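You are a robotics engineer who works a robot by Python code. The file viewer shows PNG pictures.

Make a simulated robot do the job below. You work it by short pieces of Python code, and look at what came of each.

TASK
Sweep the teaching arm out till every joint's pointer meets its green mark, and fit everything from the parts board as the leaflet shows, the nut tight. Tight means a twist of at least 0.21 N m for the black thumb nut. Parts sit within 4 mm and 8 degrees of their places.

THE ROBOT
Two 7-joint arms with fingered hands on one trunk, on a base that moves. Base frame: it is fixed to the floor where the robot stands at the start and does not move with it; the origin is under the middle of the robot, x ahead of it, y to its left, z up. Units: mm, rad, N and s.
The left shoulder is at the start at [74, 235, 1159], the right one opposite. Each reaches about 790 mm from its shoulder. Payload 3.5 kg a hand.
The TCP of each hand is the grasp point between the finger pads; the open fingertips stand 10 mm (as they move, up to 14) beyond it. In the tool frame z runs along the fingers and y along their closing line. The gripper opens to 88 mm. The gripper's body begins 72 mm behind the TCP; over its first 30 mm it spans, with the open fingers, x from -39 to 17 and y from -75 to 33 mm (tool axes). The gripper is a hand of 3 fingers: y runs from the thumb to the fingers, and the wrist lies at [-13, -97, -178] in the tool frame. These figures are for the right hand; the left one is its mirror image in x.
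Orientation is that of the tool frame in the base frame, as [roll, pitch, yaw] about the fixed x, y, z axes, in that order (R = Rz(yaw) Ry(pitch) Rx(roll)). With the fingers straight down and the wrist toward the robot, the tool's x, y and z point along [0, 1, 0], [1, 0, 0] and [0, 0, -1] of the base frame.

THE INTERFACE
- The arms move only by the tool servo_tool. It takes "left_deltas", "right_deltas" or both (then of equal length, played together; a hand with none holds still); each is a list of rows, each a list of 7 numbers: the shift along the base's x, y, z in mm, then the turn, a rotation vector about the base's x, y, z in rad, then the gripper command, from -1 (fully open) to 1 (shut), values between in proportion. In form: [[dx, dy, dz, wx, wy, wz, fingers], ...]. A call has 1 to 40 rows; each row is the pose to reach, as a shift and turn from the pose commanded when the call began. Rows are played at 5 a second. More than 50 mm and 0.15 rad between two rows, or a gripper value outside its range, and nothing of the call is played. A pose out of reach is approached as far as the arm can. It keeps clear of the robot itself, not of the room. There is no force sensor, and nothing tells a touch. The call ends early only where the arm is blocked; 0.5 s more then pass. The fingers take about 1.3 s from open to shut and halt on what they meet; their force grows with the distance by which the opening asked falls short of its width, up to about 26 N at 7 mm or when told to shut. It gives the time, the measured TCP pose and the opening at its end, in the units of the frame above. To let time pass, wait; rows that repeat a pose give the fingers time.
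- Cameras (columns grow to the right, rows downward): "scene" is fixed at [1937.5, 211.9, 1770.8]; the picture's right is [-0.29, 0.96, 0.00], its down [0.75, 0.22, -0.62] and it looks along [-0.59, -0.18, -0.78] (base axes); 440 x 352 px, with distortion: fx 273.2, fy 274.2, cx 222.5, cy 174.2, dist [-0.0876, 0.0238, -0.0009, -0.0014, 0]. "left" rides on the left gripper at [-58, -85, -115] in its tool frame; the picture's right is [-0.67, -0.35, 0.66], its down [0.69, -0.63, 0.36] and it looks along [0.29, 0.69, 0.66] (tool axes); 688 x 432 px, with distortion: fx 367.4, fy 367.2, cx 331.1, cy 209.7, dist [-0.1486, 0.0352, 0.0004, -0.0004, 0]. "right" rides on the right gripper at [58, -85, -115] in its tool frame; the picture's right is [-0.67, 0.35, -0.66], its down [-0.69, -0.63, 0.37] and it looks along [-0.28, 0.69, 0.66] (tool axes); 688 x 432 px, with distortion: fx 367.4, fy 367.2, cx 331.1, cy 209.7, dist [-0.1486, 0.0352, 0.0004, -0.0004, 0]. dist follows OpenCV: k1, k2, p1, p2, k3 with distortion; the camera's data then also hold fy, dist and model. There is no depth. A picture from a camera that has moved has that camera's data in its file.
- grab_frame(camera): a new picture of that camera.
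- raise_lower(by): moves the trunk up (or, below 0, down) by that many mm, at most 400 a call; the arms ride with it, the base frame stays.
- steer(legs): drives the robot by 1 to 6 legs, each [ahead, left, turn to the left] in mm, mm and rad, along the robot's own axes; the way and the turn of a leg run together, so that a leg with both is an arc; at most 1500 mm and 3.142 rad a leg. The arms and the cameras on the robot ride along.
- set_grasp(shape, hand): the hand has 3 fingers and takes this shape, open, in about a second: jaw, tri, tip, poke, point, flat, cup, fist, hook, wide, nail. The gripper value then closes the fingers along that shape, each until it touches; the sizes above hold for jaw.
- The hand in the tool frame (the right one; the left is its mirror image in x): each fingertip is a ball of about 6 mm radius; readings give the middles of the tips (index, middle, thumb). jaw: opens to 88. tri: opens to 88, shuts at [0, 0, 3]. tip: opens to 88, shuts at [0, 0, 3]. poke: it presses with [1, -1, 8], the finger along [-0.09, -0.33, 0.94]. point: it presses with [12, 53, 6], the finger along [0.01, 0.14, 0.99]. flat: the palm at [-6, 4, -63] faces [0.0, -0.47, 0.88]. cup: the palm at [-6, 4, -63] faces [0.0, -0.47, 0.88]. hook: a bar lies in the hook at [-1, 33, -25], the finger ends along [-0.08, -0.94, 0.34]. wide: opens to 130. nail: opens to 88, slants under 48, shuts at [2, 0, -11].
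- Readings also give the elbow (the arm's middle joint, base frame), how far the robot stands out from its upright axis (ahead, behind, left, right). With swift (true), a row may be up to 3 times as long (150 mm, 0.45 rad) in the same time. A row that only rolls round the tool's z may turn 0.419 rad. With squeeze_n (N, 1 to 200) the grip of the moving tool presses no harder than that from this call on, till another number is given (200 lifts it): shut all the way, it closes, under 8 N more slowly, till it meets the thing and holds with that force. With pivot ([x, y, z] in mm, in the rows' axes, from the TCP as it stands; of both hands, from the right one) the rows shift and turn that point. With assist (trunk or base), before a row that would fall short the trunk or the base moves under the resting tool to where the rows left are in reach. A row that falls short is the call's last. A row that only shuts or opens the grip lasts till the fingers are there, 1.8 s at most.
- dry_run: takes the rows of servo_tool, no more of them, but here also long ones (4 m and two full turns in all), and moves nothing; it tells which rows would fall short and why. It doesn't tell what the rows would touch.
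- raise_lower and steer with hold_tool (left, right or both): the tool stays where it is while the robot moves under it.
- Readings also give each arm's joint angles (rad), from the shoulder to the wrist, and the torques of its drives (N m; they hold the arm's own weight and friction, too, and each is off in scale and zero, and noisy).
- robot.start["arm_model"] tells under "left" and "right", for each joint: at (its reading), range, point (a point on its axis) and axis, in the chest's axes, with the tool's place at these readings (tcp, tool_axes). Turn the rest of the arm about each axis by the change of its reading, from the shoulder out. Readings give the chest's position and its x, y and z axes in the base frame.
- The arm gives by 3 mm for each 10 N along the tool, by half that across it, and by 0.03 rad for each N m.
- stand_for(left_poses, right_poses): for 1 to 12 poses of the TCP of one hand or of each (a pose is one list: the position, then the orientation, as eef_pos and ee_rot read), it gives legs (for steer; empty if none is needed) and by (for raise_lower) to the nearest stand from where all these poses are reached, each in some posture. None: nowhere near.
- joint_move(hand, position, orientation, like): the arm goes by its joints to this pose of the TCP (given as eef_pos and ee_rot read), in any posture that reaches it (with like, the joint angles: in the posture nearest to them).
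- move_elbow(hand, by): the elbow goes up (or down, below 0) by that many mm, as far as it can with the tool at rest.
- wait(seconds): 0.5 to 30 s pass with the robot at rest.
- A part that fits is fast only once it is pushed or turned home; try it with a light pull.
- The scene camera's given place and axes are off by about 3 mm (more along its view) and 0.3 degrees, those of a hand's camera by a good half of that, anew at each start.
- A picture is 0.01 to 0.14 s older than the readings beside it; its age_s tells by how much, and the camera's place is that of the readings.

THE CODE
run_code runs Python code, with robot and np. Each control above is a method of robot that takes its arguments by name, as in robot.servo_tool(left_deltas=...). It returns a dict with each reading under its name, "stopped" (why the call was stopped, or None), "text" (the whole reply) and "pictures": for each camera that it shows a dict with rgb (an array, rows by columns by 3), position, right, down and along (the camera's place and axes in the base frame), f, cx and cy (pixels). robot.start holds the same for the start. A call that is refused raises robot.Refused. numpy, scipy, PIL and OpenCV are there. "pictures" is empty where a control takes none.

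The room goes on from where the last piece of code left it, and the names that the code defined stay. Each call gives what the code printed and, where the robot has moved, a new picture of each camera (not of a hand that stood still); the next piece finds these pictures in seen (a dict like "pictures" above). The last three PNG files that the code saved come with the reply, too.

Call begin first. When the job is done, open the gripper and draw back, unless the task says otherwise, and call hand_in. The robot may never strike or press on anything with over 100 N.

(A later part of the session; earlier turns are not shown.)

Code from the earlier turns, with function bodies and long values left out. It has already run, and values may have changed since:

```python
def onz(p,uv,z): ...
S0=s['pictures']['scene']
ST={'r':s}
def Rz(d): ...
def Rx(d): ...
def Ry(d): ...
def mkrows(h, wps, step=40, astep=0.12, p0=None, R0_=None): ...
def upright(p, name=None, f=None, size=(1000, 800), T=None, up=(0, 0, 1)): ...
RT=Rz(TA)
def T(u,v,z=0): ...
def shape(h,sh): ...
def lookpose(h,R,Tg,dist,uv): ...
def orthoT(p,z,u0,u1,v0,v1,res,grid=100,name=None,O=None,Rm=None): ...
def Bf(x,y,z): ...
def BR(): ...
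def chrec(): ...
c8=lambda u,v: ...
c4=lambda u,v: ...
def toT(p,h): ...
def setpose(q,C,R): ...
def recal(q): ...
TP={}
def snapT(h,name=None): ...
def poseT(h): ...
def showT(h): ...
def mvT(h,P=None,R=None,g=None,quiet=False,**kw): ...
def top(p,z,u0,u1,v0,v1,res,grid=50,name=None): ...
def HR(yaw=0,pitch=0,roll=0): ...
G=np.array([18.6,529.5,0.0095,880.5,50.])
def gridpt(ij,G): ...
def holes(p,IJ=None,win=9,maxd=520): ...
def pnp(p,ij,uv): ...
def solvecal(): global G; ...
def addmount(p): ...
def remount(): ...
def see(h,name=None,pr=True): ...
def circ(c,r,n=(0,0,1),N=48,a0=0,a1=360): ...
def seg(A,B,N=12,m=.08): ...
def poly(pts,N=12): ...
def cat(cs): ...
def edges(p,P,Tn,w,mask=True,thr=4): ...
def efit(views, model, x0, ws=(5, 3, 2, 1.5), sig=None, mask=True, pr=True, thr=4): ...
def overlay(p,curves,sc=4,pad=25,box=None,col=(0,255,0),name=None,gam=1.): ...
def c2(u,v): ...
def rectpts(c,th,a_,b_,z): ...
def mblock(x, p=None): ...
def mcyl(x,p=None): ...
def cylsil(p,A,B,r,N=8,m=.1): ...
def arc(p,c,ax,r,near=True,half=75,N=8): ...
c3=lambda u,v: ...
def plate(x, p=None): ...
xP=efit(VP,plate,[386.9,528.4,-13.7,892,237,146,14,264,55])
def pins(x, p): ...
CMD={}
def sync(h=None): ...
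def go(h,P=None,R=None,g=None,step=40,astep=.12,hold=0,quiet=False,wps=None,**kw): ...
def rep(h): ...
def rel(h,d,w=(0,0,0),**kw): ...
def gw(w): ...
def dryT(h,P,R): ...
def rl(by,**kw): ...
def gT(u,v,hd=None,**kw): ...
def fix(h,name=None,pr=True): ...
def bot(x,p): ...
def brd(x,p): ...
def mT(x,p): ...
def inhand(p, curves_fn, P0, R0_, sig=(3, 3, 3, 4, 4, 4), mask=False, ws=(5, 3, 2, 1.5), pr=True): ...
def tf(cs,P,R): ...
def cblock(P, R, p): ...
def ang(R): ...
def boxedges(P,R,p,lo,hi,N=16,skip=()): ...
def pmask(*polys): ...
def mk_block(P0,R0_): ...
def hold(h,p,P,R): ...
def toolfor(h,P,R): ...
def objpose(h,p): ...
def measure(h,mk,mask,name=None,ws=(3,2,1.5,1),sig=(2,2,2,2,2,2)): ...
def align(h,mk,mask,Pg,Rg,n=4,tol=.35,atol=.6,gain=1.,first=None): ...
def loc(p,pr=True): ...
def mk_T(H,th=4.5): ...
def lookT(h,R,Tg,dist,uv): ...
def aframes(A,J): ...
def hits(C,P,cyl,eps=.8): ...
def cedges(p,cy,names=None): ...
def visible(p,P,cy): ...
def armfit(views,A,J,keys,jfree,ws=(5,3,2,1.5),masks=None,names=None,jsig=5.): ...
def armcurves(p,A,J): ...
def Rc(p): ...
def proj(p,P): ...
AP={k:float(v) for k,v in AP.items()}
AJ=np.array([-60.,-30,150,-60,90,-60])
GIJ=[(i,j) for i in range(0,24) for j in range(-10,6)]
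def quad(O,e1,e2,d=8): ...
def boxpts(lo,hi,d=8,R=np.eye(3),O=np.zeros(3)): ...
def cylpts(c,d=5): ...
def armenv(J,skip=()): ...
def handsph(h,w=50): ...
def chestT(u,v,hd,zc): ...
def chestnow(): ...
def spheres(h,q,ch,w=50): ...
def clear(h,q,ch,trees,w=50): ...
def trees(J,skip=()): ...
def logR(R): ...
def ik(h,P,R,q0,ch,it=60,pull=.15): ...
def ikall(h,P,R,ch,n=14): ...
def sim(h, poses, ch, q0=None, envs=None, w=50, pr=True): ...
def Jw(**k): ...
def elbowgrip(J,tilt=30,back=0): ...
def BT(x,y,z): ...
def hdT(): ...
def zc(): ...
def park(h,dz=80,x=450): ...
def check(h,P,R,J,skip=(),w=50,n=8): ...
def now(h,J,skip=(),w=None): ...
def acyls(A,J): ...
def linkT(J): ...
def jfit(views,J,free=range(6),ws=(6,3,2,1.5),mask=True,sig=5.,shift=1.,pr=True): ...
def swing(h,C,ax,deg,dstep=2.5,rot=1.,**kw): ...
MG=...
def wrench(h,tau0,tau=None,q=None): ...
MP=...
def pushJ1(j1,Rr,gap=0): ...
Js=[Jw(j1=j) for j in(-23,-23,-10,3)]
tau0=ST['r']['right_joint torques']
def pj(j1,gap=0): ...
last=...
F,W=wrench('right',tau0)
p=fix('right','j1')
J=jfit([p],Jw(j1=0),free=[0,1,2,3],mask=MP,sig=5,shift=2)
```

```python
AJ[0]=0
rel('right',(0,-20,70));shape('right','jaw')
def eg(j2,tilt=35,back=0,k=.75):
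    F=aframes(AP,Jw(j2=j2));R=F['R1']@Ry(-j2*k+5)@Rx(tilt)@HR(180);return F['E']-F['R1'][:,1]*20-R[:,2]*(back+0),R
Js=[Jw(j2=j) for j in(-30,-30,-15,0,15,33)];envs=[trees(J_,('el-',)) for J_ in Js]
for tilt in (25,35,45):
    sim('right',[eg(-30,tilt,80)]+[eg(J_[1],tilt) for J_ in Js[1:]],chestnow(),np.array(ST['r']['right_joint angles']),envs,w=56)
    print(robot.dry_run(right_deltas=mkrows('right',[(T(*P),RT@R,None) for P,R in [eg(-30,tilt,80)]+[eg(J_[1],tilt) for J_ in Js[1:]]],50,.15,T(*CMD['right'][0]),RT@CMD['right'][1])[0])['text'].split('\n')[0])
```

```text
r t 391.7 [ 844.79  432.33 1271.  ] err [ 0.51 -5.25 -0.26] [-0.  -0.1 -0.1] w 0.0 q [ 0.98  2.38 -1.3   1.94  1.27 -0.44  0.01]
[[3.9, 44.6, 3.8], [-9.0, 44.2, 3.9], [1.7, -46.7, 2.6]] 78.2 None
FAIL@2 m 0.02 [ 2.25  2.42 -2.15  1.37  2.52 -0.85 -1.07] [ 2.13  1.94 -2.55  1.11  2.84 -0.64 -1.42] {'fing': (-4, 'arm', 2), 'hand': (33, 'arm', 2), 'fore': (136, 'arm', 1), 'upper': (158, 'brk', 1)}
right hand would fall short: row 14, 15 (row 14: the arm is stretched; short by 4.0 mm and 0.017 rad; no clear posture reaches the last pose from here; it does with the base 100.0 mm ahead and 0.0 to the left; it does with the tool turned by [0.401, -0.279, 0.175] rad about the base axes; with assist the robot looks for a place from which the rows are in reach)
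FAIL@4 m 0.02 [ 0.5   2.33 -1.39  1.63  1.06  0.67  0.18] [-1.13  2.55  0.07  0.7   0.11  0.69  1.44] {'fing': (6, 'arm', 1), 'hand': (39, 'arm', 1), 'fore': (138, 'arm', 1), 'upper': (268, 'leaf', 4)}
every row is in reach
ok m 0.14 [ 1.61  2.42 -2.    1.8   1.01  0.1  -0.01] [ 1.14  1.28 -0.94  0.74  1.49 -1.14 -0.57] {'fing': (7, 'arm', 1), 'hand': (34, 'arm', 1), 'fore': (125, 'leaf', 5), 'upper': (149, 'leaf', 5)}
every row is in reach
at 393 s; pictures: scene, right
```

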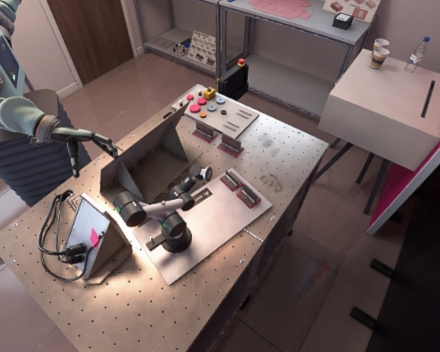

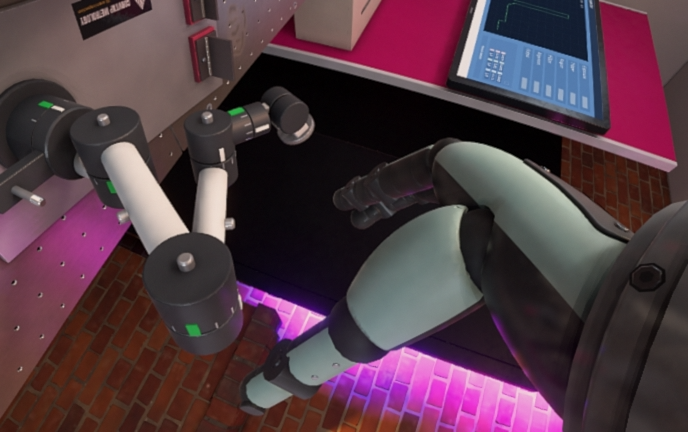

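```python
def eg(j2,tilt=42,back=0):
    F=aframes(AP,Jw(j2=j2));R=F['R1']@Ry(14-34*(j2+30)/60)@Rx(tilt)@HR(180);return F['E']-F['R1'][:,1]*20-R[:,2]*(back+0)+[-.8,0,0],R
print(robot.dry_run(right_deltas=mkrows('right',[(T(*P),RT@R,None) for P,R in [eg(-30,42,80)]+[eg(J_[1]) for J_ in Js[1:]]],50,.15,T(*CMD['right'][0]),RT@CMD['right'][1])[0])['text'].split('\n')[0])
go('right',*eg(-30,42,90),-1);go('right',*eg(-30,42,45),step=20);p=fix('right');go('right',*eg(-30),step=12);p=fix('right');now('right',AJ)
go('right',g=gw(62),hold=1,quiet=True);go('right',g=1,squeeze_n=26);tau0=ST['r']['right_joint torques'];print(ST['r']['right_fingertips'])
last=-30;J=AJ.copy()
for j in (-26,-22):
    go('right',wps=[eg(x)+(None,) for x in np.linspace(last,j,4)[1:]],step=6);F,W=wrench('right',tau0);print('   cmd',j,'F',F,np.linalg.norm(F).round(1),ST['r']['right_fingertips'])
    last=j;p=see('right',pr=False);J=jfit([p],J,free=[0,1],mask=MG,ws=(14,8,4,2,1.5),sig=[2,8],shift=2)
    if np.linalg.norm(F)>38: break
overlay(p,armcurves(p,AP,J)+plate(xP),sc=2.2,box=(0,0,688,432),name='a.png',gam=.7)
```

```text
every row is in reach
r t 396.3 [ 853.92  453.89 1246.3 ] err [ 0.86 -1.35 -1.46] [-0.1  0.1  0.2] w 87.1 q [ 1.36  2.35 -1.69  1.77  2.07 -0.23 -0.85]
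r t 397.5 [ 853.2   486.93 1213.8 ] err [ 0.89  0.52 -1.51] [-0.1 -0.   0.1] w 87.1 q [ 1.6   2.25 -1.95  1.62  2.2  -0.23 -1.07]
loc n 1 0 tcp [ 852.48  487.04 1214.86] d [-1.38  0.07  0.19] [0.02 0.12 0.06]
r t 399.3 [ 851.31  517.4  1183.4 ] err [-0.26 -0.18  0.54] [-0.1 -0.   0.1] w 87.1 q [ 1.99  2.18 -2.34  1.44  2.41 -0.24 -1.35]
loc n 4 0 tcp [ 850.27  516.73 1184.16] d [-1.83 -0.05  0.72] [0.06 0.1  0.05]
{'fing': (14, 'arm'), 'hand': (19, 'arm'), 'fore': (118, 'arm'), 'upper': (272, 'brk')}
r t 403.2 [ 851.68  517.86 1183.1 ] err [ 1.41  1.13 -1.06] [ 0.  -0.3 -0. ] w 42.8 q [ 1.98  2.18 -2.33  1.44  2.4  -0.24 -1.34]
[[6.1, 29.0, 4.5], [-9.6, 29.9, 3.9], [0.1, -31.1, 2.9]]
r t 404.3 [ 847.91  519.65 1183.8 ] err [ 7.72 -0.69 -5.29] [ 0.2 -0.1 -0. ] w 41.7 q [ 1.83  2.13 -2.23  1.46  2.32 -0.22 -1.24]
   cmd -26 F [-3.67 -8.26 12.62] 15.5 [[4.4, 25.6, 3.0], [-9.1, 27.2, 2.7], [1.2, -34.3, 3.4]]
J [ -0.54 -29.98 150.   -60.    90.   -60.  ] shift [-2.06  0.53 -0.98] n 531 in 0.50
r t 406.5 [ 836.7   521.65 1188.9 ] err [ 8.28 -1.56 -5.59] [ 0.2 -0.4  0. ] w 44.5 q [ 1.68  2.08 -2.09  1.45  2.18 -0.24 -1.05]
   cmd -22 F [-3.84 -9.59 18.12] 20.9 [[5.9, 24.9, 2.8], [-8.8, 23.9, 2.6], [1.7, -37.1, 2.0]]
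J [ -0.22 -28.3  150.   -60.    90.   -60.  ] shift [-3.86  2.51 -4.2 ] n 480 in 0.50
at 406 s; pictures: scene, right, left, a.png
```

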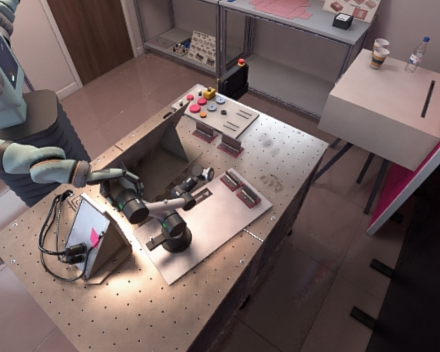

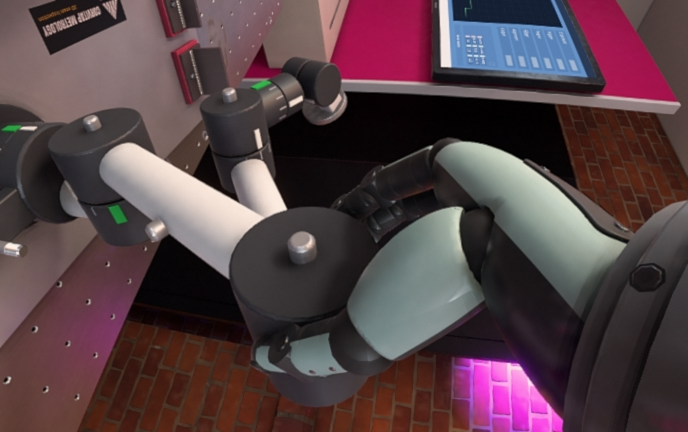

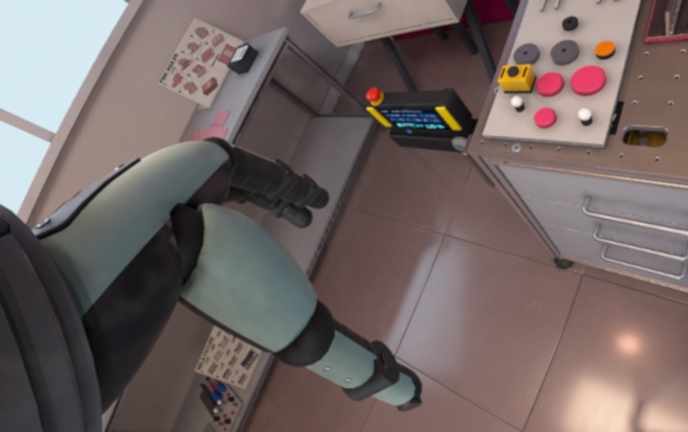

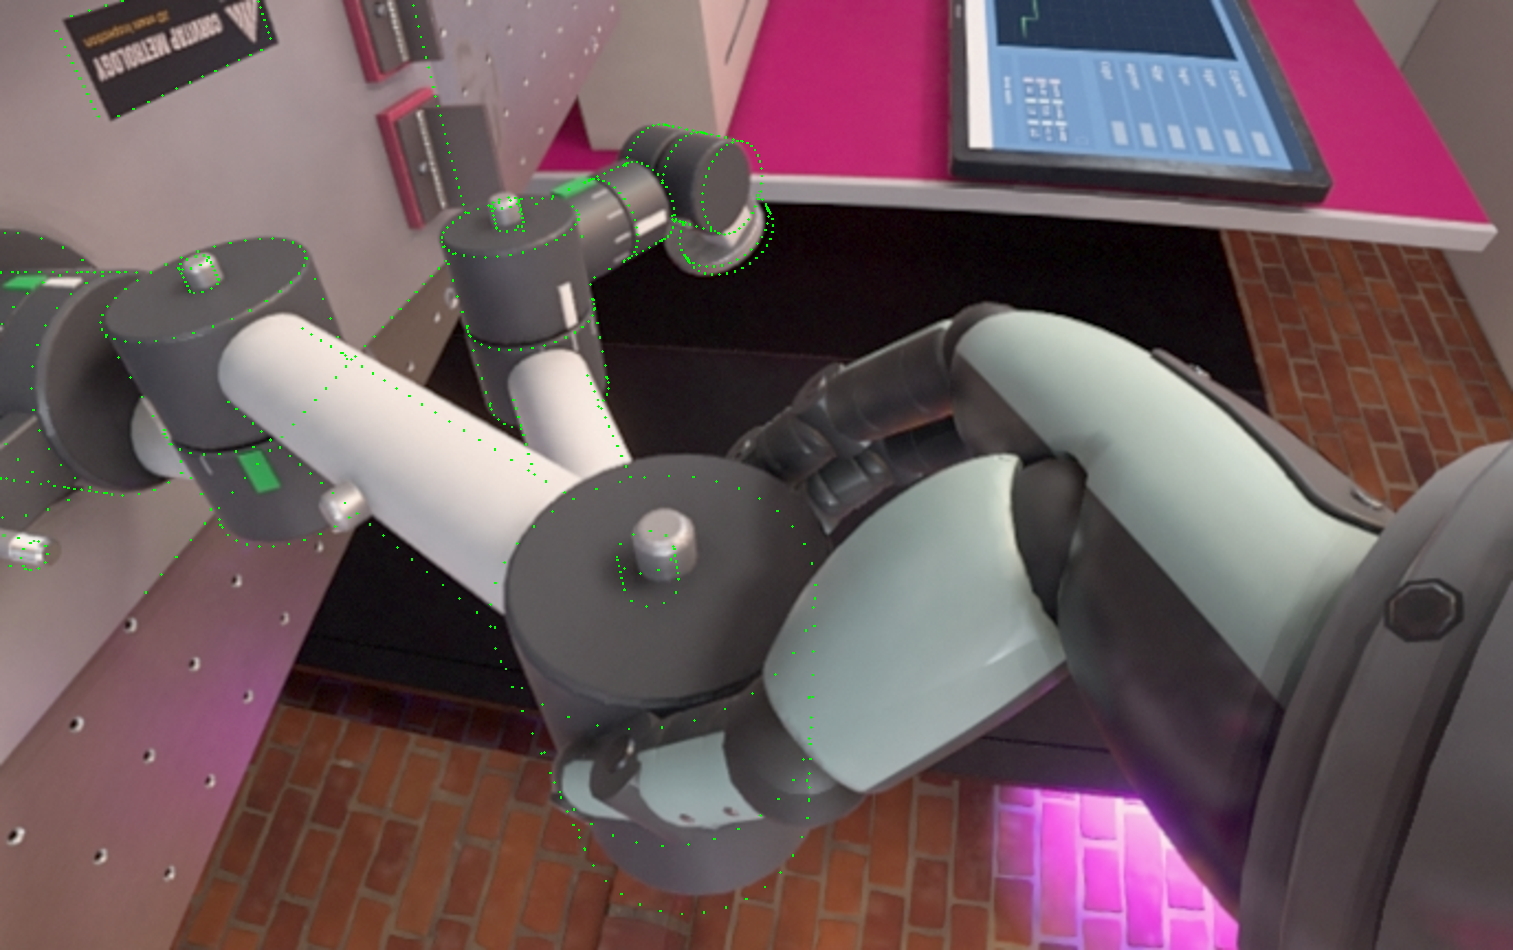

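```python
S0T=toT(S0,'scene')
def platefit(p):
    def m(x,p):
        R=Rz(x[2]);O=np.array([x[0],x[1],891.8]);F=lambda a_,b_:O+R@np.array([a_,b_,0])
        return [seg(F(0,0),F(0,240),30),seg(F(0,240),F(470,240),60),seg(F(470,240),F(470,100),20)]
    return efit([p],m,xP[:3],ws=(2,1.5,1),sig=[20,20,3],pr=False)
PL0=platefit(S0T)
def platecheck(): 
    x=platefit(snapT('scene'));print('plate moved',x-PL0)
print(PL0);platecheck()
```

```text
[397.31 520.18 -13.29]
plate moved [-0.31 -0.11  0.05]
at 408 s; pictures: none, as the robot has not moved
```

```python
def j2est():
    P,R=poseT('right');t=np.array(ST['r']['right_fingertips']);c=P+R@((t[0]+t[1])/4+t[2]/2);F=aframes(AP,AJ);d=F['R1'].T@(c-F['S']);return np.degrees(np.arctan2(-d[0],d[2])),np.hypot(d[0],d[2]),d[1]
for j in (-16,-8,0,6,12,20):
    go('right',wps=[eg(x)+(None,) for x in np.linspace(last,j,5)[1:]],step=6);F,W=wrench('right',tau0);last=j
    print('   cmd',j,'F',F,np.linalg.norm(F).round(1),ST['r']['right_fingertips'],np.round(j2est(),1))
    if np.linalg.norm(F)>45 or abs(j2est()[0]-j)>8: break
p=see('right',pr=False);J[1]=j2est()[0];J=jfit([p],J,free=[0,1],mask=MG,ws=(14,8,4,2,1.5),sig=[2,8],shift=1)
overlay(p,armcurves(p,AP,J)+plate(xP),sc=2.2,box=(0,0,688,432),name='a.png',gam=.7)
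```

```text
r t 411.8 [ 819.26  525.17 1197.4 ] err [ 9.12 -2.49 -3.56] [ 0.1 -0.8 -0.1] w 41.6 q [ 1.6   2.02 -1.98  1.42  1.99 -0.33 -0.81]
   cmd -16 F [  1.35 -11.17  17.32] 20.7 [[5.9, 24.9, 2.8], [-9.0, 25.2, 2.9], [1.7, -37.9, 1.8]] [-20.8 189.1 -18.9]
r t 413.6 [ 795.63  532.13 1204.5 ] err [10.68 -1.65 -1.97] [ 0.1 -0.8 -0.3] w 44.4 q [ 1.6   1.93 -1.92  1.35  1.88 -0.46 -0.65]
   cmd -8 F [  0.27 -11.87  13.13] 17.7 [[5.9, 24.9, 2.8], [-7.7, 24.6, 3.8], [1.7, -37.9, 1.8]] [-13.2 188.9 -17.9]
r t 415.7 [ 767.3   538.52 1209.3 ] err [ 8.05 -1.52  0.98] [ 0.3 -0.9 -0.3] w 41.2 q [ 1.61  1.83 -1.89  1.28  1.84 -0.59 -0.57]
   cmd 0 F [  4.45 -17.79   9.48] 20.6 [[5.9, 24.9, 2.8], [-8.9, 24.1, 3.0], [0.3, -36.9, 2.1]] [ -4.1 190.5 -17.7]
r t 416.8 [ 752.12  541.7  1209.9 ] err [12.17 -3.02  2.62] [ 0.5 -1.  -0.3] w 44.5 q [ 1.62  1.75 -1.89  1.2   1.85 -0.66 -0.55]
   cmd 6 F [  0.5  -16.29   6.09] 17.4 [[5.9, 24.9, 2.8], [-10.1, 23.1, 1.6], [0.3, -36.9, 2.1]] [  0.5 191.5 -18.2]
r t 418.0 [ 729.58  546.3  1206.8 ] err [ 8.72 -3.07  2.63] [ 0.5 -0.9 -0.8] w 44.2 q [ 1.61  1.65 -1.89  1.12  1.86 -0.73 -0.52]
   cmd 12 F [  4.32 -22.05   8.94] 24.2 [[4.5, 23.6, 3.1], [-9.2, 22.4, 1.6], [-3.2, -37.8, 1.9]] [  7.1 191.7 -17.7]
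r t 420.1 [ 704.89  550.09 1200.6 ] err [ 8.79 -5.3   3.74] [ 0.7 -1.2 -1.1] w 39.3 q [ 1.6   1.52 -1.88  0.97  1.91 -0.83 -0.53]
   cmd 20 F [  8.13 -26.31   8.91] 28.9 [[4.5, 23.6, 3.1], [-9.2, 22.4, 1.6], [-4.9, -37.5, 2.5]] [ 14.9 191.3 -19.1]
J [ -0.66  14.67 150.   -60.    90.   -60.  ] shift [-0.51 -0.66 -1.19] n 467 in 0.48
at 420 s; pictures: scene, right, a.png
```

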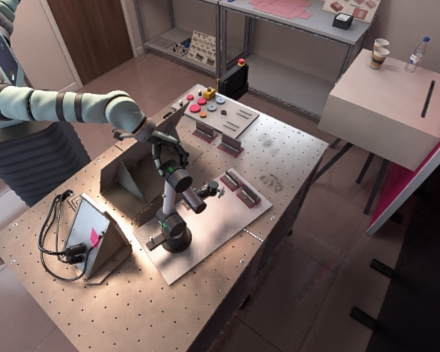

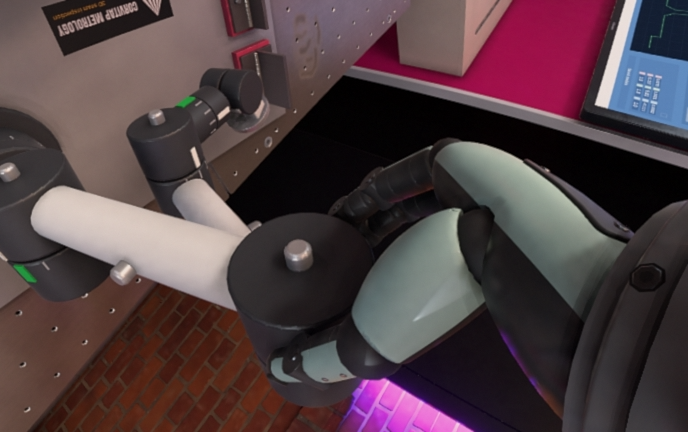

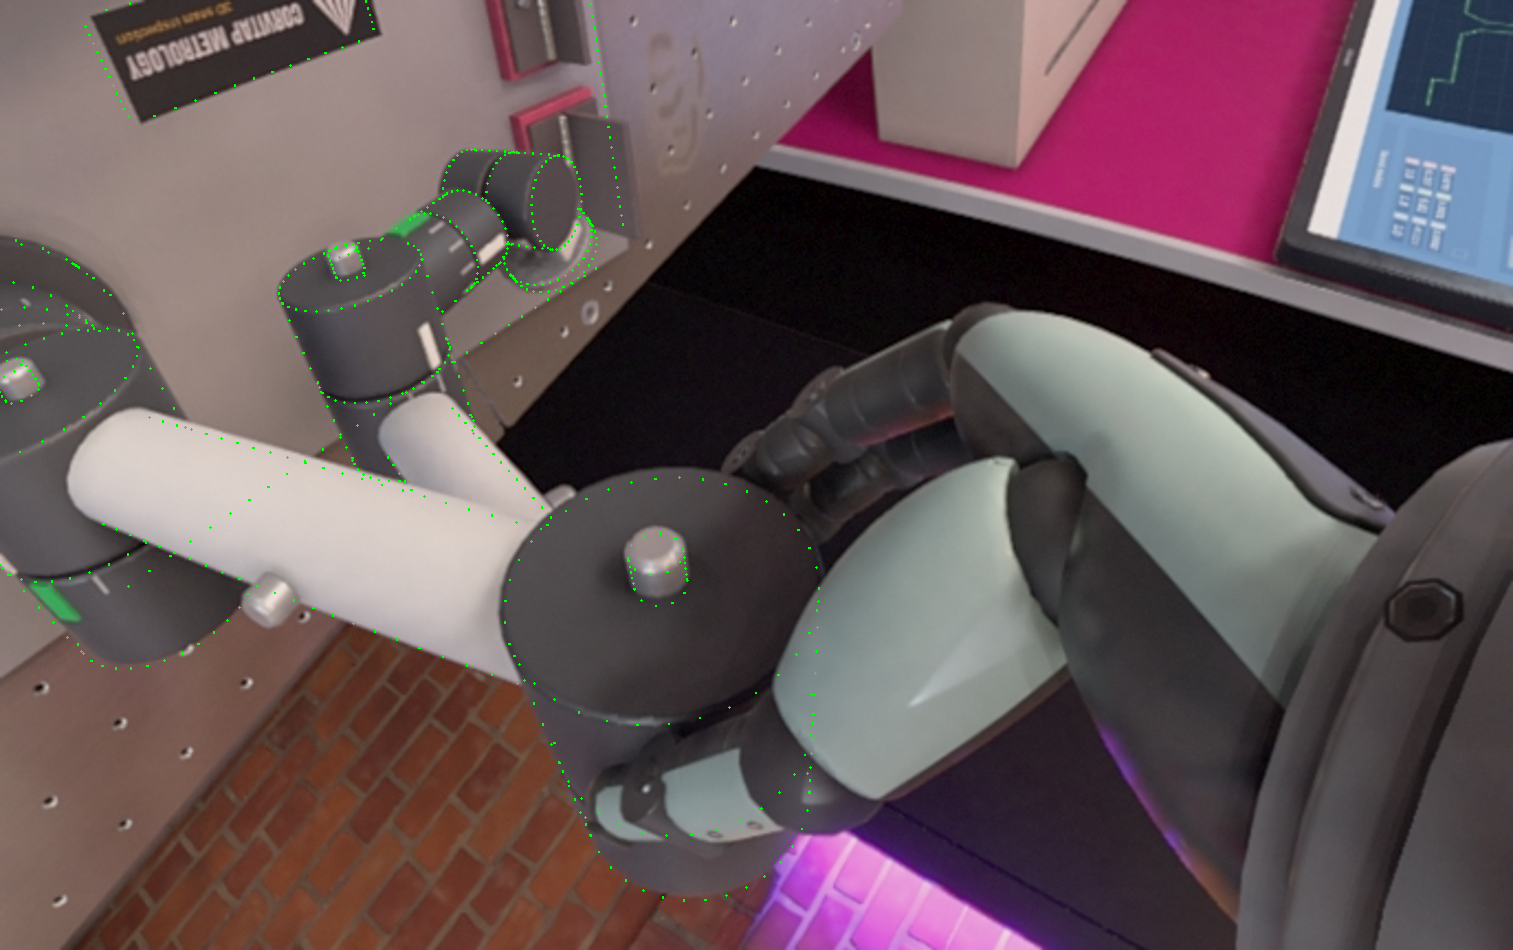

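```python
for j in (27,31,33,34.5,36):
    go('right',wps=[eg(x)+(None,) for x in np.linspace(last,j,4)[1:]],step=6);last=j
    p=see('right',pr=False);J[1]=j2est()[0];J=jfit([p],J,free=[0,1],mask=MG,ws=(10,6,4,2,1.5),sig=[2,8],shift=1);print('   cmd',j,np.round(j2est(),1))
    if J[1]>29.3 or ST['r']['stopped']: break
overlay(p,armcurves(p,AP,J)+plate(xP),sc=2.2,box=(0,0,688,432),name='a.png',gam=.7)
```

```text
r t 423.7 [ 682.46  554.41 1192.8 ] err [ 7.03 -6.01  5.19] [ 0.7 -1.6 -0.9] w 39.6 q [ 1.56  1.38 -1.86  0.81  1.97 -0.9  -0.58]
J [ -0.95  22.07 150.   -60.    90.   -60.  ] shift [-0.32 -1.46 -1.73] n 454 in 0.59
   cmd 27 [ 22.4 192.4 -19. ]
r t 426.1 [ 667.19  559.27 1184.5 ] err [ 3.04 -3.89  3.32] [ 0.5 -1.9 -0.5] w 38.5 q [ 1.52  1.28 -1.83  0.66  2.03 -0.96 -0.65]
J [ -0.7   28.17 150.   -60.    90.   -60.  ] shift [-0.01  1.91 -3.89] n 433 in 0.56
   cmd 31 [ 28.3 191.4 -18.6]
r t 428.5 [ 662.21  561.47 1184.1 ] err [ 3.52 -3.03  6.43] [ 0.2 -1.8 -0. ] w 39.5 q [ 1.5   1.23 -1.81  0.57  2.06 -1.   -0.7 ]
J [ -0.86  29.42 150.   -60.    90.   -60.  ] shift [-0.42  0.   -2.62] n 451 in 0.54
   cmd 33 [ 29.8 193.5 -18.1]
at 429 s; pictures: scene, right, a.png
```

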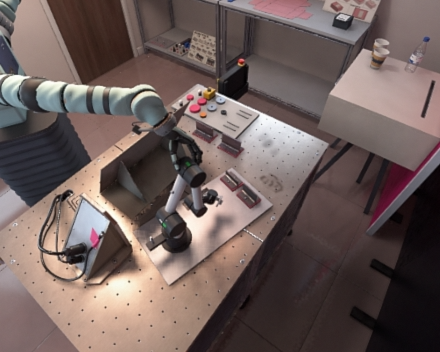

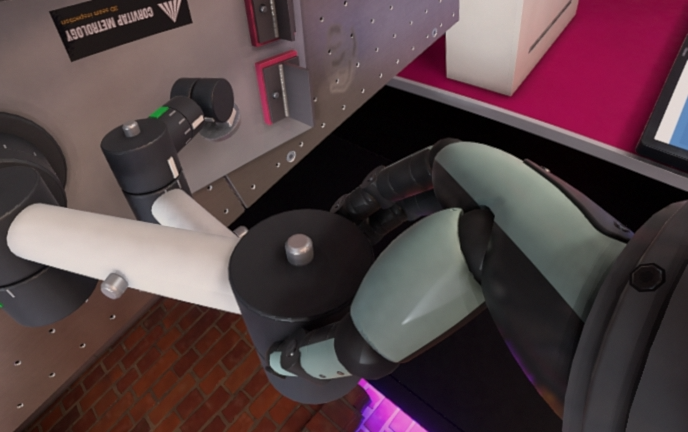

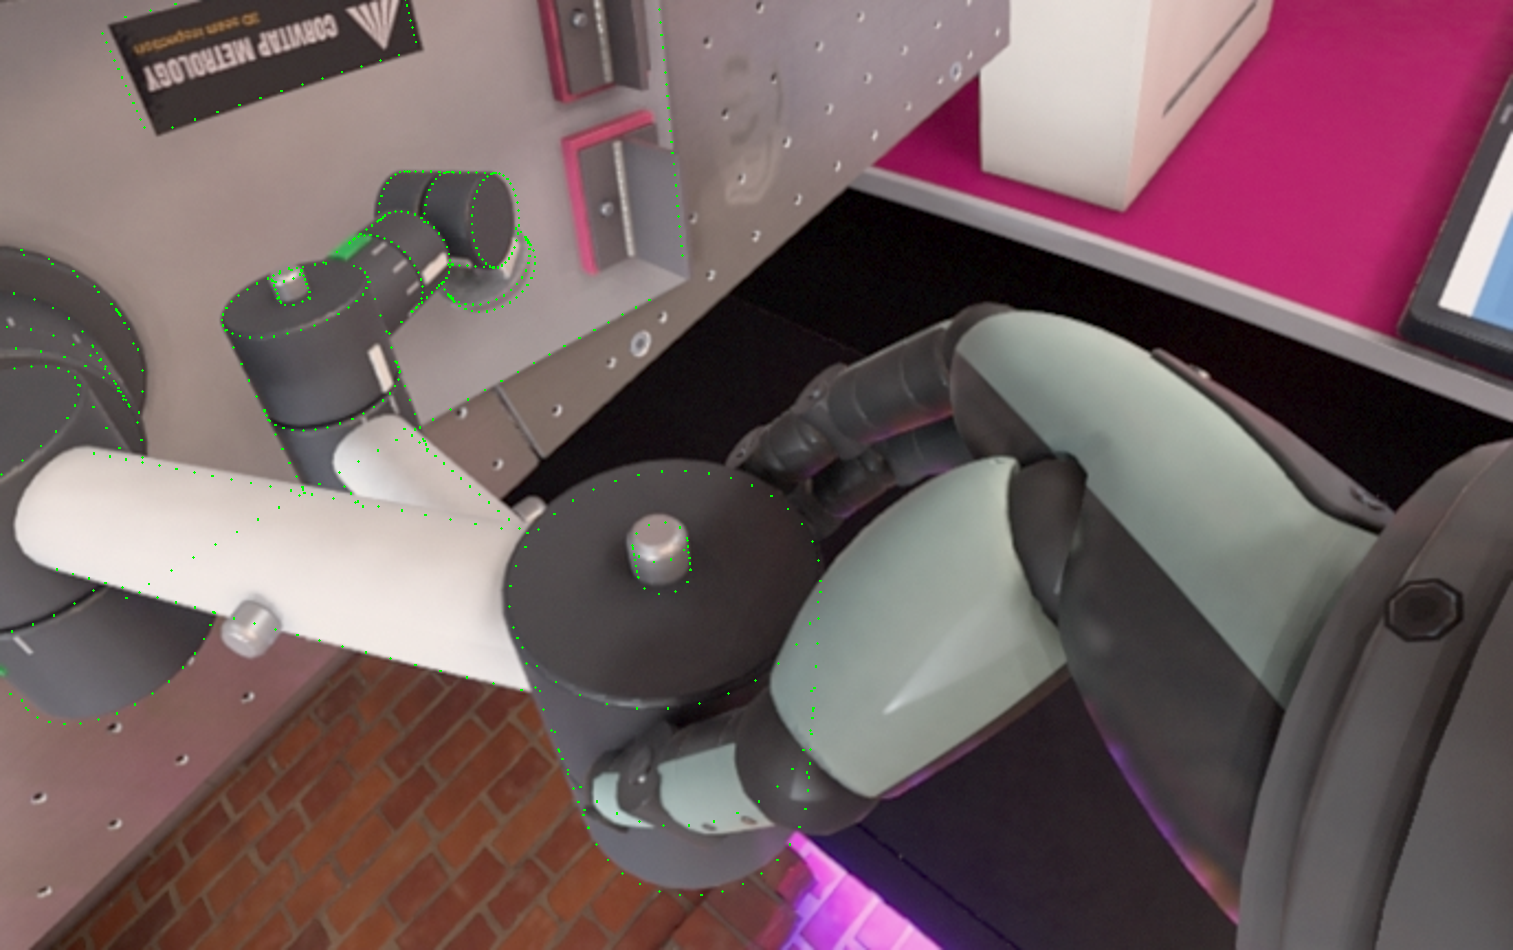

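```python
go('right',*eg(30.5),step=4);go('right',g=-1,hold=4);AJ[1]=30
go('right',*eg(30,42,100),step=20);p=fix('right');jfit([p],AJ,free=[0,1,2,3])
R=HR(130,-15,0);P,dw=lookT('right',R,(760,560,1060),330,(200,170));print(P,dw,dryT('right',P,R));check('right',P,R,AJ,w=88)
```

```text
r t 431.6 [ 664.63  560.13 1184.9 ] err [-0.91 -2.7   2.87] [ 0.4 -1.5  0.4] w 39.7 q [ 1.52  1.3  -1.82  0.68  2.02 -0.95 -0.66]
r t 434.9 [ 666.9  562.9 1181. ] err [ 1.36  0.08 -1.03] [ 0.4 -0.6  0.1] w 87.1 q [ 1.51  1.31 -1.82  0.7   2.02 -0.93 -0.65]
r t 436.6 [ 629.62  502.42 1250.3 ] err [ 3.2  -1.06 -2.4 ] [ 0.1 -0.7 -0. ] w 87.1 q [ 1.81  1.4  -1.94  1.03  1.89 -1.11 -0.31]
loc n 2 0 tcp [ 627.39  501.83 1250.5 ] d [-1.14  0.11 -1.08] [ 0.01  0.06 -0.19]
J [ -0.95  29.07 150.59 -59.    90.   -60.  ] shift [-2.35 -1.01 -1.87] n 532 in 0.62
[ 905.99  492.27 1176.18] [-0.53  0.58 -0.62] every row is in reach
ok m 0.21 [ 1.33  1.39 -1.08  1.03  1.61 -1.43 -0.25] [ 1.64  2.19 -2.07  1.31  2.66 -0.58 -0.58] {'fing': (16, 'arm', 2), 'hand': (86, 'arm', 2), 'fore': (181, 'leaf', 1), 'upper': (189, 'leaf', 0)}
at 438 s; pictures: scene, right
```

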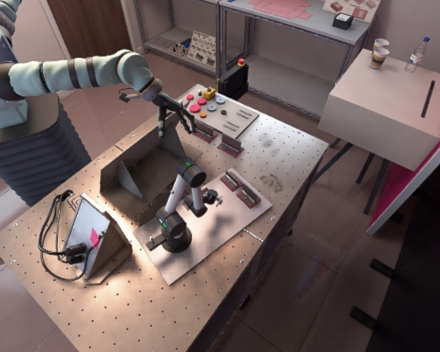

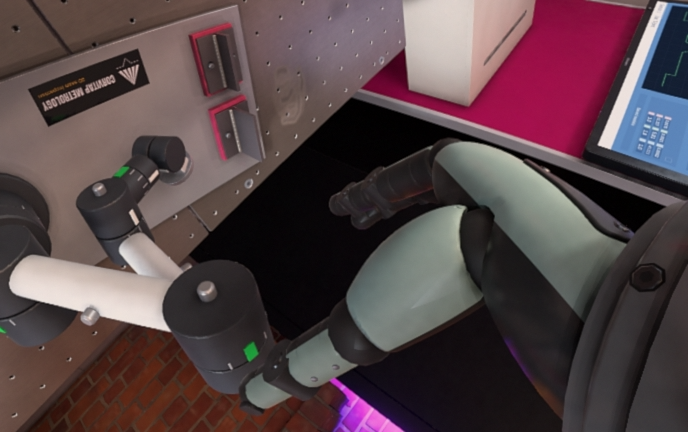

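```python
go('right',(720,430,1300),HR(130,-15,0));go('right',(880,470,1190),HR(125,-10,0));p=fix('right','j2');J=jfit([p],AJ,free=[0,1,2,3])
upright(p,'a.png',f=1300,T=(740,560,1040),size=(1200,1100))
```

```text
r t 442.3 [ 721.23  433.86 1300.4 ] err [1.23 3.86 0.4 ] [ 0.3  0.  -0.2] w 87.1 q [ 1.97  2.03 -1.83  1.61  1.77 -0.98  0.65]
r t 443.9 [ 881.07  473.23 1190.9 ] err [1.07 3.23 0.9 ] [ 0.3  0.1 -0.1] w 87.1 q [ 2.01  2.27 -2.14  1.45  1.96 -0.8   0.15]
loc n 3 0 tcp [ 879.41  472.91 1192.61] d [-1.91  0.2   0.37] [ 0.06  0.12 -0.02]
J [ -0.43  29.41 150.56 -60.06  90.   -60.  ] shift [-2.02 -0.67  1.17] n 567 in 0.60
at 444 s; pictures: scene, right, a.png
```

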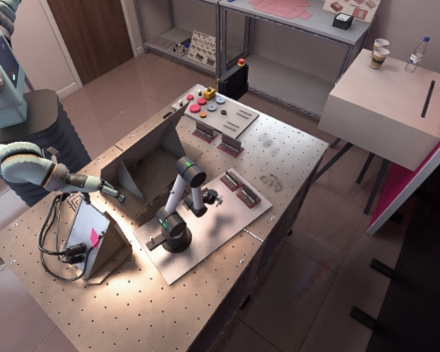

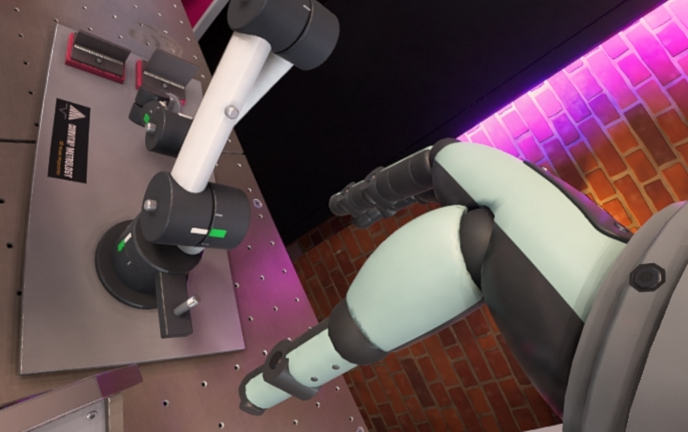

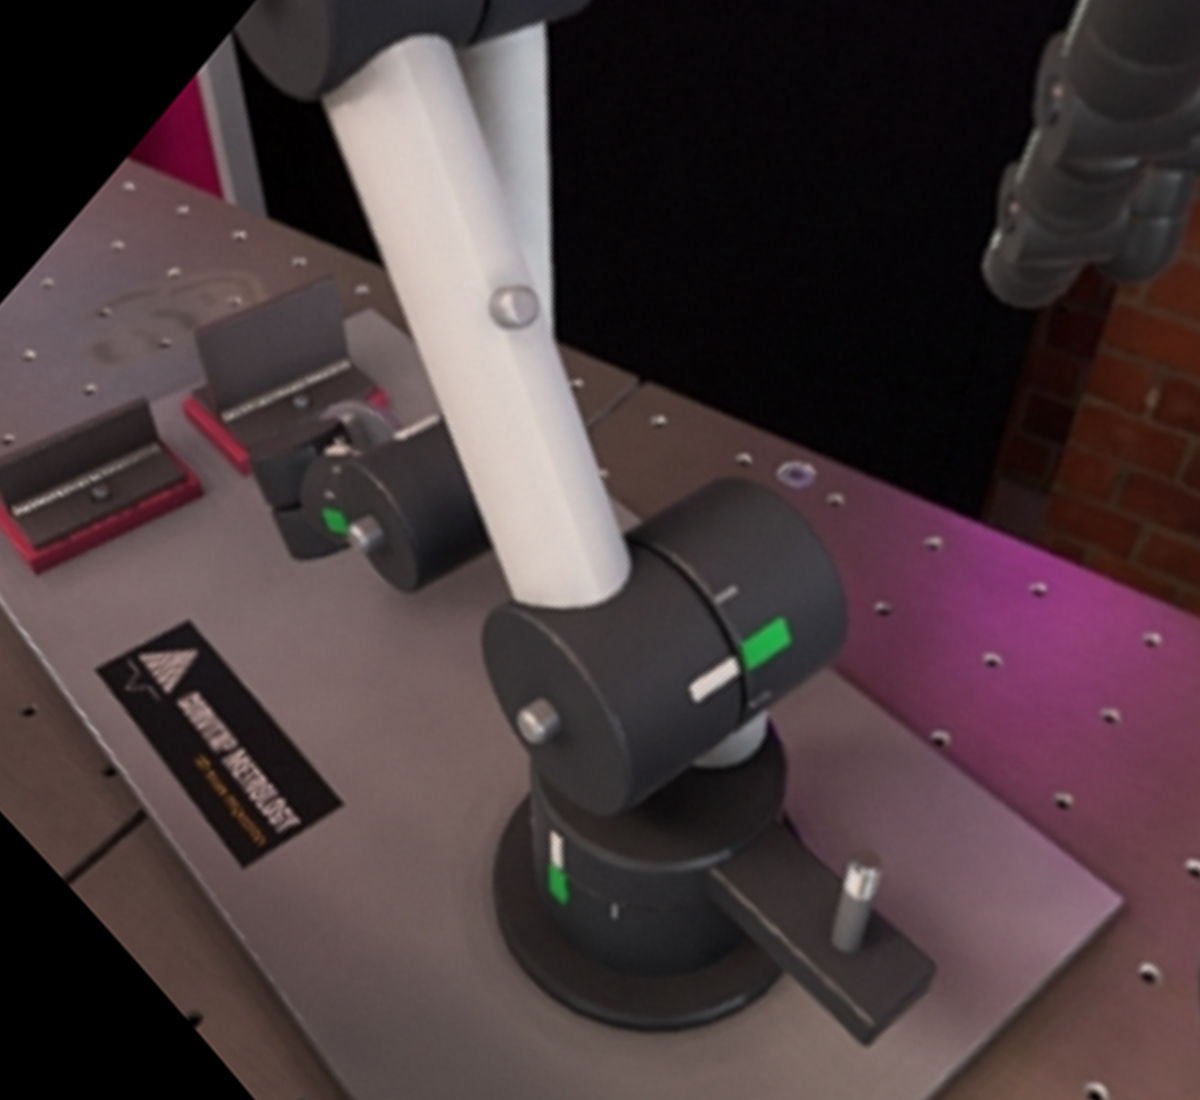

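```python
offs=[]
for k in ('o_r6','o_r7','o_r5','o_r4','j2','j1'):
    q=recal(dict(TP[k]));ij,uv=holes(q,GIJ,maxd=900)
    if len(ij)==0: continue
    d=np.array([onz(q,x,G[3]) for x in uv])-gridpt(ij,G)
    for nm,m in (('near',ij[:,0]<12),('far',ij[:,0]>=12)):
        if m.any(): print(k,nm,m.sum(),np.median(d[m],0)[:2])
def fg(j3,tilt=40,back=0,d=125,k=1.):
    F=aframes(AP,Jw(j3=j3));R=F['R1']@Ry(k*(150-j3))@Rx(tilt)@HR(0)
    return F['E']+F['R3'][:,2]*d+F['R1'][:,1]*AP['yf']-R[:,2]*(back+0),R
Js=[Jw(j3=j) for j in(150,150,130,110,90,70,55)];envs=[trees(J_,('fore',)) for J_ in Js]
for st in [(450,-255,0,1350),(480,-312,30,1300),(480,-312,30,1370)]:
  for tilt in (45,58):
    print(st,tilt);sim('left',[fg(150,tilt,70)]+[fg(J_[2],tilt) for J_ in Js[1:]],chestT(*st),envs=envs,w=34)
```

```text
o_r6 far 35 [1.44 2.32]
o_r7 far 36 [0.88 1.99]
o_r5 far 1 [-2.45 -0.11]
o_r4 near 18 [ 1.03 -1.69]
o_r4 far 23 [ 1.94 -1.74]
j2 near 4 [-0.42 -0.53]
j2 far 9 [ 2.46 -1.18]
j1 far 12 [ 1.42 -1.57]
(450, -255, 0, 1350) 45
ok m 0.46 [-0.11  1.99 -1.21  1.34  1.33  0.64 -0.36] [ 0.29  1.79 -1.06  1.02 -2.4   1.37  1.44] {'fing': (-6, 'arm', 0), 'hand': (-12, 'arm', 1), 'fore': (41, 'arm', 1), 'upper': (148, 'leaf', 1)}
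(450, -255, 0, 1350) 58
ok m 0.60 [ 0.18  1.96 -1.51  1.49  1.76  0.82 -1.06] [-0.02  1.95 -0.93  1.24  1.42 -1.05 -0.98] {'fing': (-4, 'arm', 1), 'hand': (-2, 'arm', 1), 'fore': (58, 'leaf', 0), 'upper': (152, 'leaf', 1)}
ok m 0.25 [-0.26  1.96 -1.09  1.48 -0.92 -0.83  2.52] [-0.05  1.95 -0.9   1.24 -2.28  1.05  1.6 ] {'fing': (-4, 'arm', 1), 'hand': (-2, 'arm', 1), 'fore': (58, 'leaf', 0), 'upper': (149, 'leaf', 1)}
(480, -312, 30, 1300) 45
FAIL@1 m 0.02 [ 0.99  1.3  -1.14  0.67 -0.9   0.69  1.06] [ 1.06  0.96 -0.84  0.05 -1.05  0.94  0.63] {'fing': (-6, 'arm', 0), 'hand': (8, 'arm', 0), 'fore': (18, 'leaf', 1), 'upper': (112, 'leaf', 1)}
FAIL@1 m 0.02 [ 0.85  1.23 -0.68  0.66  2.19 -0.81 -1.57] [ 1.04  0.93 -0.46  0.05  2.2  -0.97 -1.98] {'fing': (-6, 'arm', 0), 'hand': (8, 'arm', 0), 'fore': (13, 'leaf', 1), 'upper': (104, 'leaf', 0)}
FAIL@1 m 0.02 [1.05 0.68 1.29 0.67 2.84 1.44 0.58] [1.11 0.93 1.68 0.05 2.7  0.97 0.57] {'fing': (-6, 'arm', 0), 'hand': (4, 'arm', 1), 'fore': (33, 'leaf', 0), 'upper': (109, 'leaf', 0)}
(480, -312, 30, 1300) 58
FAIL@1 m 0.37 [ 0.95  1.43 -1.34  1.   -0.1   0.22  0.57] [ 0.85  1.05 -0.71  0.4  -0.88  0.6   0.57] {'fing': (-3, 'arm', 1), 'hand': (11, 'arm', 1), 'fore': (-9, 'leaf', 1), 'upper': (91, 'leaf', 1)}
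FAIL@1 m 0.37 [ 0.62  1.32 -0.67  0.98  2.1  -0.37 -1.7 ] [ 0.8   0.95 -0.23  0.4   2.06 -0.71 -2.13] {'fing': (-6, 'arm', 1), 'hand': (14, 'arm', 1), 'fore': (-20, 'leaf', 1), 'upper': (89, 'leaf', 1)}
FAIL@1 m 0.18 [ 1.08  1.43 -1.58  1.   -2.68 -0.23 -2.81] [ 1.17  1.09 -2.13  0.4  -2.15 -0.62 -2.69] {'fing': (-6, 'arm', 1), 'hand': (8, 'arm', 1), 'fore': (12, 'leaf', 1), 'upper': (111, 'leaf', 1)}
(480, -312, 30, 1370) 45
no ik
(480, -312, 30, 1370) 58
FAIL@1 m 0.02 [ 0.68  1.16 -0.85  0.74 -0.62  0.33  0.67] [ 0.88  0.82 -0.29  0.05 -1.07  0.72  0.18] {'fing': (-1, 'arm', 1), 'hand': (36, 'arm', 1), 'fore': (0, 'leaf', 1), 'upper': (133, 'leaf', 0)}
FAIL@1 m 0.02 [ 0.59  1.08 -0.5   0.74  2.19 -0.43 -2.04] [ 0.89  0.79  0.07  0.05  2.07 -0.75 -2.56] {'fing': (-4, 'arm', 1), 'hand': (37, 'arm', 0), 'fore': (-1, 'leaf', 1), 'upper': (123, 'leaf', 0)}
at 444 s; pictures: none, as the robot has not moved
```

```python
G2=np.array([1.5,0,0])
_gp=gridpt
def gridpt(ij,G):
    ij=np.atleast_2d(ij);return _gp(ij,G)+(ij[:,:1]>=12)*G2
def handclear(h,P,R,tr,w,sel=slice(None)):
    hs=handsph(h,w)[sel];X=P+hs[:,:3]@R.T;return {k:(t.query(X)[0]-hs[:,3]).min() for k,t in tr.items() if k in('arm','leaf','brk','Ts','extra')}
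trA=trees(AJ);F=aframes(AP,AJ);res=[]
for h,base_ in (('left',0),('right',180)):
  for lean in range(-60,31,10):
    for tilt in range(20,80,10):
      for yaw in range(-40,41,20):
        for d in (110,125,135):
            R=F['R1']@Rz(yaw)@Ry(lean)@Rx(tilt)@HR(base_);P=F['E']+F['R3'][:,2]*d+F['R1'][:,1]*AP['yf']
            t=abs(R[:,1]@F['R1'][:,0])
            if t<.7: continue
            c=handclear(h,P,R,trA,56);cb=handclear(h,P,R,trA,56,slice(18,None))
            res.append((min(c['arm']*2,cb['arm'],c['leaf']/2),h,lean,tilt,yaw,d,round(t,2),round(c['arm']),round(cb['arm']),round(c['leaf']),(P+R@[0,-97,-178]).round()))
res.sort(key=lambda r:-r[0])
for h in ('left','right'):
    for r in [r for r in res if r[1]==h][:10]: print(r)
```

```text
(np.float64(27.064854401317078), 'left', 0, 70, -40, 125, np.float64(0.77), 14, 31, 202, array([ 485.,  581., 1119.]))
(np.float64(25.103362980996188), 'left', -10, 70, -40, 125, np.float64(0.75), 13, 30, 210, array([ 480.,  588., 1101.]))
(np.float64(24.03240511150633), 'left', 10, 70, -40, 125, np.float64(0.75), 12, 32, 190, array([ 492.,  571., 1135.]))
(np.float64(24.02785539349577), 'left', 0, 60, -40, 125, np.float64(0.77), 12, 24, 207, array([ 496.,  588., 1147.]))
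(np.float64(23.953804212561394), 'left', 10, 60, -40, 125, np.float64(0.75), 12, 26, 196, array([ 506.,  575., 1162.]))
(np.float64(23.58553418497879), 'left', -10, 60, -40, 125, np.float64(0.75), 12, 24, 213, array([ 487.,  600., 1129.]))
(np.float64(23.36514912924055), 'left', -10, 70, -20, 135, np.float64(0.93), 12, 27, 149, array([ 496.,  521., 1091.]))
(np.float64(22.234270245243245), 'left', 0, 70, -20, 135, np.float64(0.94), 11, 25, 140, array([ 504.,  516., 1109.]))
(np.float64(21.323331634574686), 'left', -10, 70, -40, 135, np.float64(0.75), 11, 30, 213, array([ 480.,  588., 1091.]))
(np.float64(20.493735835280575), 'left', -10, 60, -40, 135, np.float64(0.75), 10, 24, 215, array([ 487.,  600., 1119.]))
(np.float64(24.458001720456245), 'right', -10, 70, -40, 125, np.float64(0.75), 12, 32, 56, array([ 593.,  434., 1135.]))
(np.float64(23.679777699592748), 'right', 0, 70, -40, 135, np.float64(0.77), 12, 31, 48, array([ 600.,  424., 1109.]))
(np.float64(23.49737005713866), 'right', 0, 60, -40, 135, np.float64(0.77), 12, 24, 54, array([ 611.,  432., 1137.]))
(np.float64(23.128313602609346), 'right', 0, 70, -40, 125, np.float64(0.77), 14, 31, 46, array([ 600.,  424., 1119.]))
(np.float64(22.990743786858516), 'right', 0, 60, -40, 125, np.float64(0.77), 14, 23, 54, array([ 611.,  432., 1147.]))
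(np.float64(22.458223869068995), 'right', 0, 70, -40, 110, np.float64(0.77), 12, 27, 45, array([ 600.,  424., 1134.]))
(np.float64(21.18391008892521), 'right', 10, 70, -40, 125, np.float64(0.75), 12, 30, 42, array([ 605.,  417., 1101.]))
(np.float64(20.6724933025981), 'right', 10, 60, -40, 125, np.float64(0.75), 13, 24, 41, array([ 619.,  421., 1129.]))
(np.float64(19.070206497462387), 'right', 20, 70, -40, 110, np.float64(0.72), 10, 30, 38, array([ 609.,  412., 1097.]))
(np.float64(19.02862586234737), 'right', 20, 70, -40, 125, np.float64(0.72), 10, 30, 46, array([ 609.,  412., 1082.]))
at 444 s; pictures: none, as the robot has not moved
```

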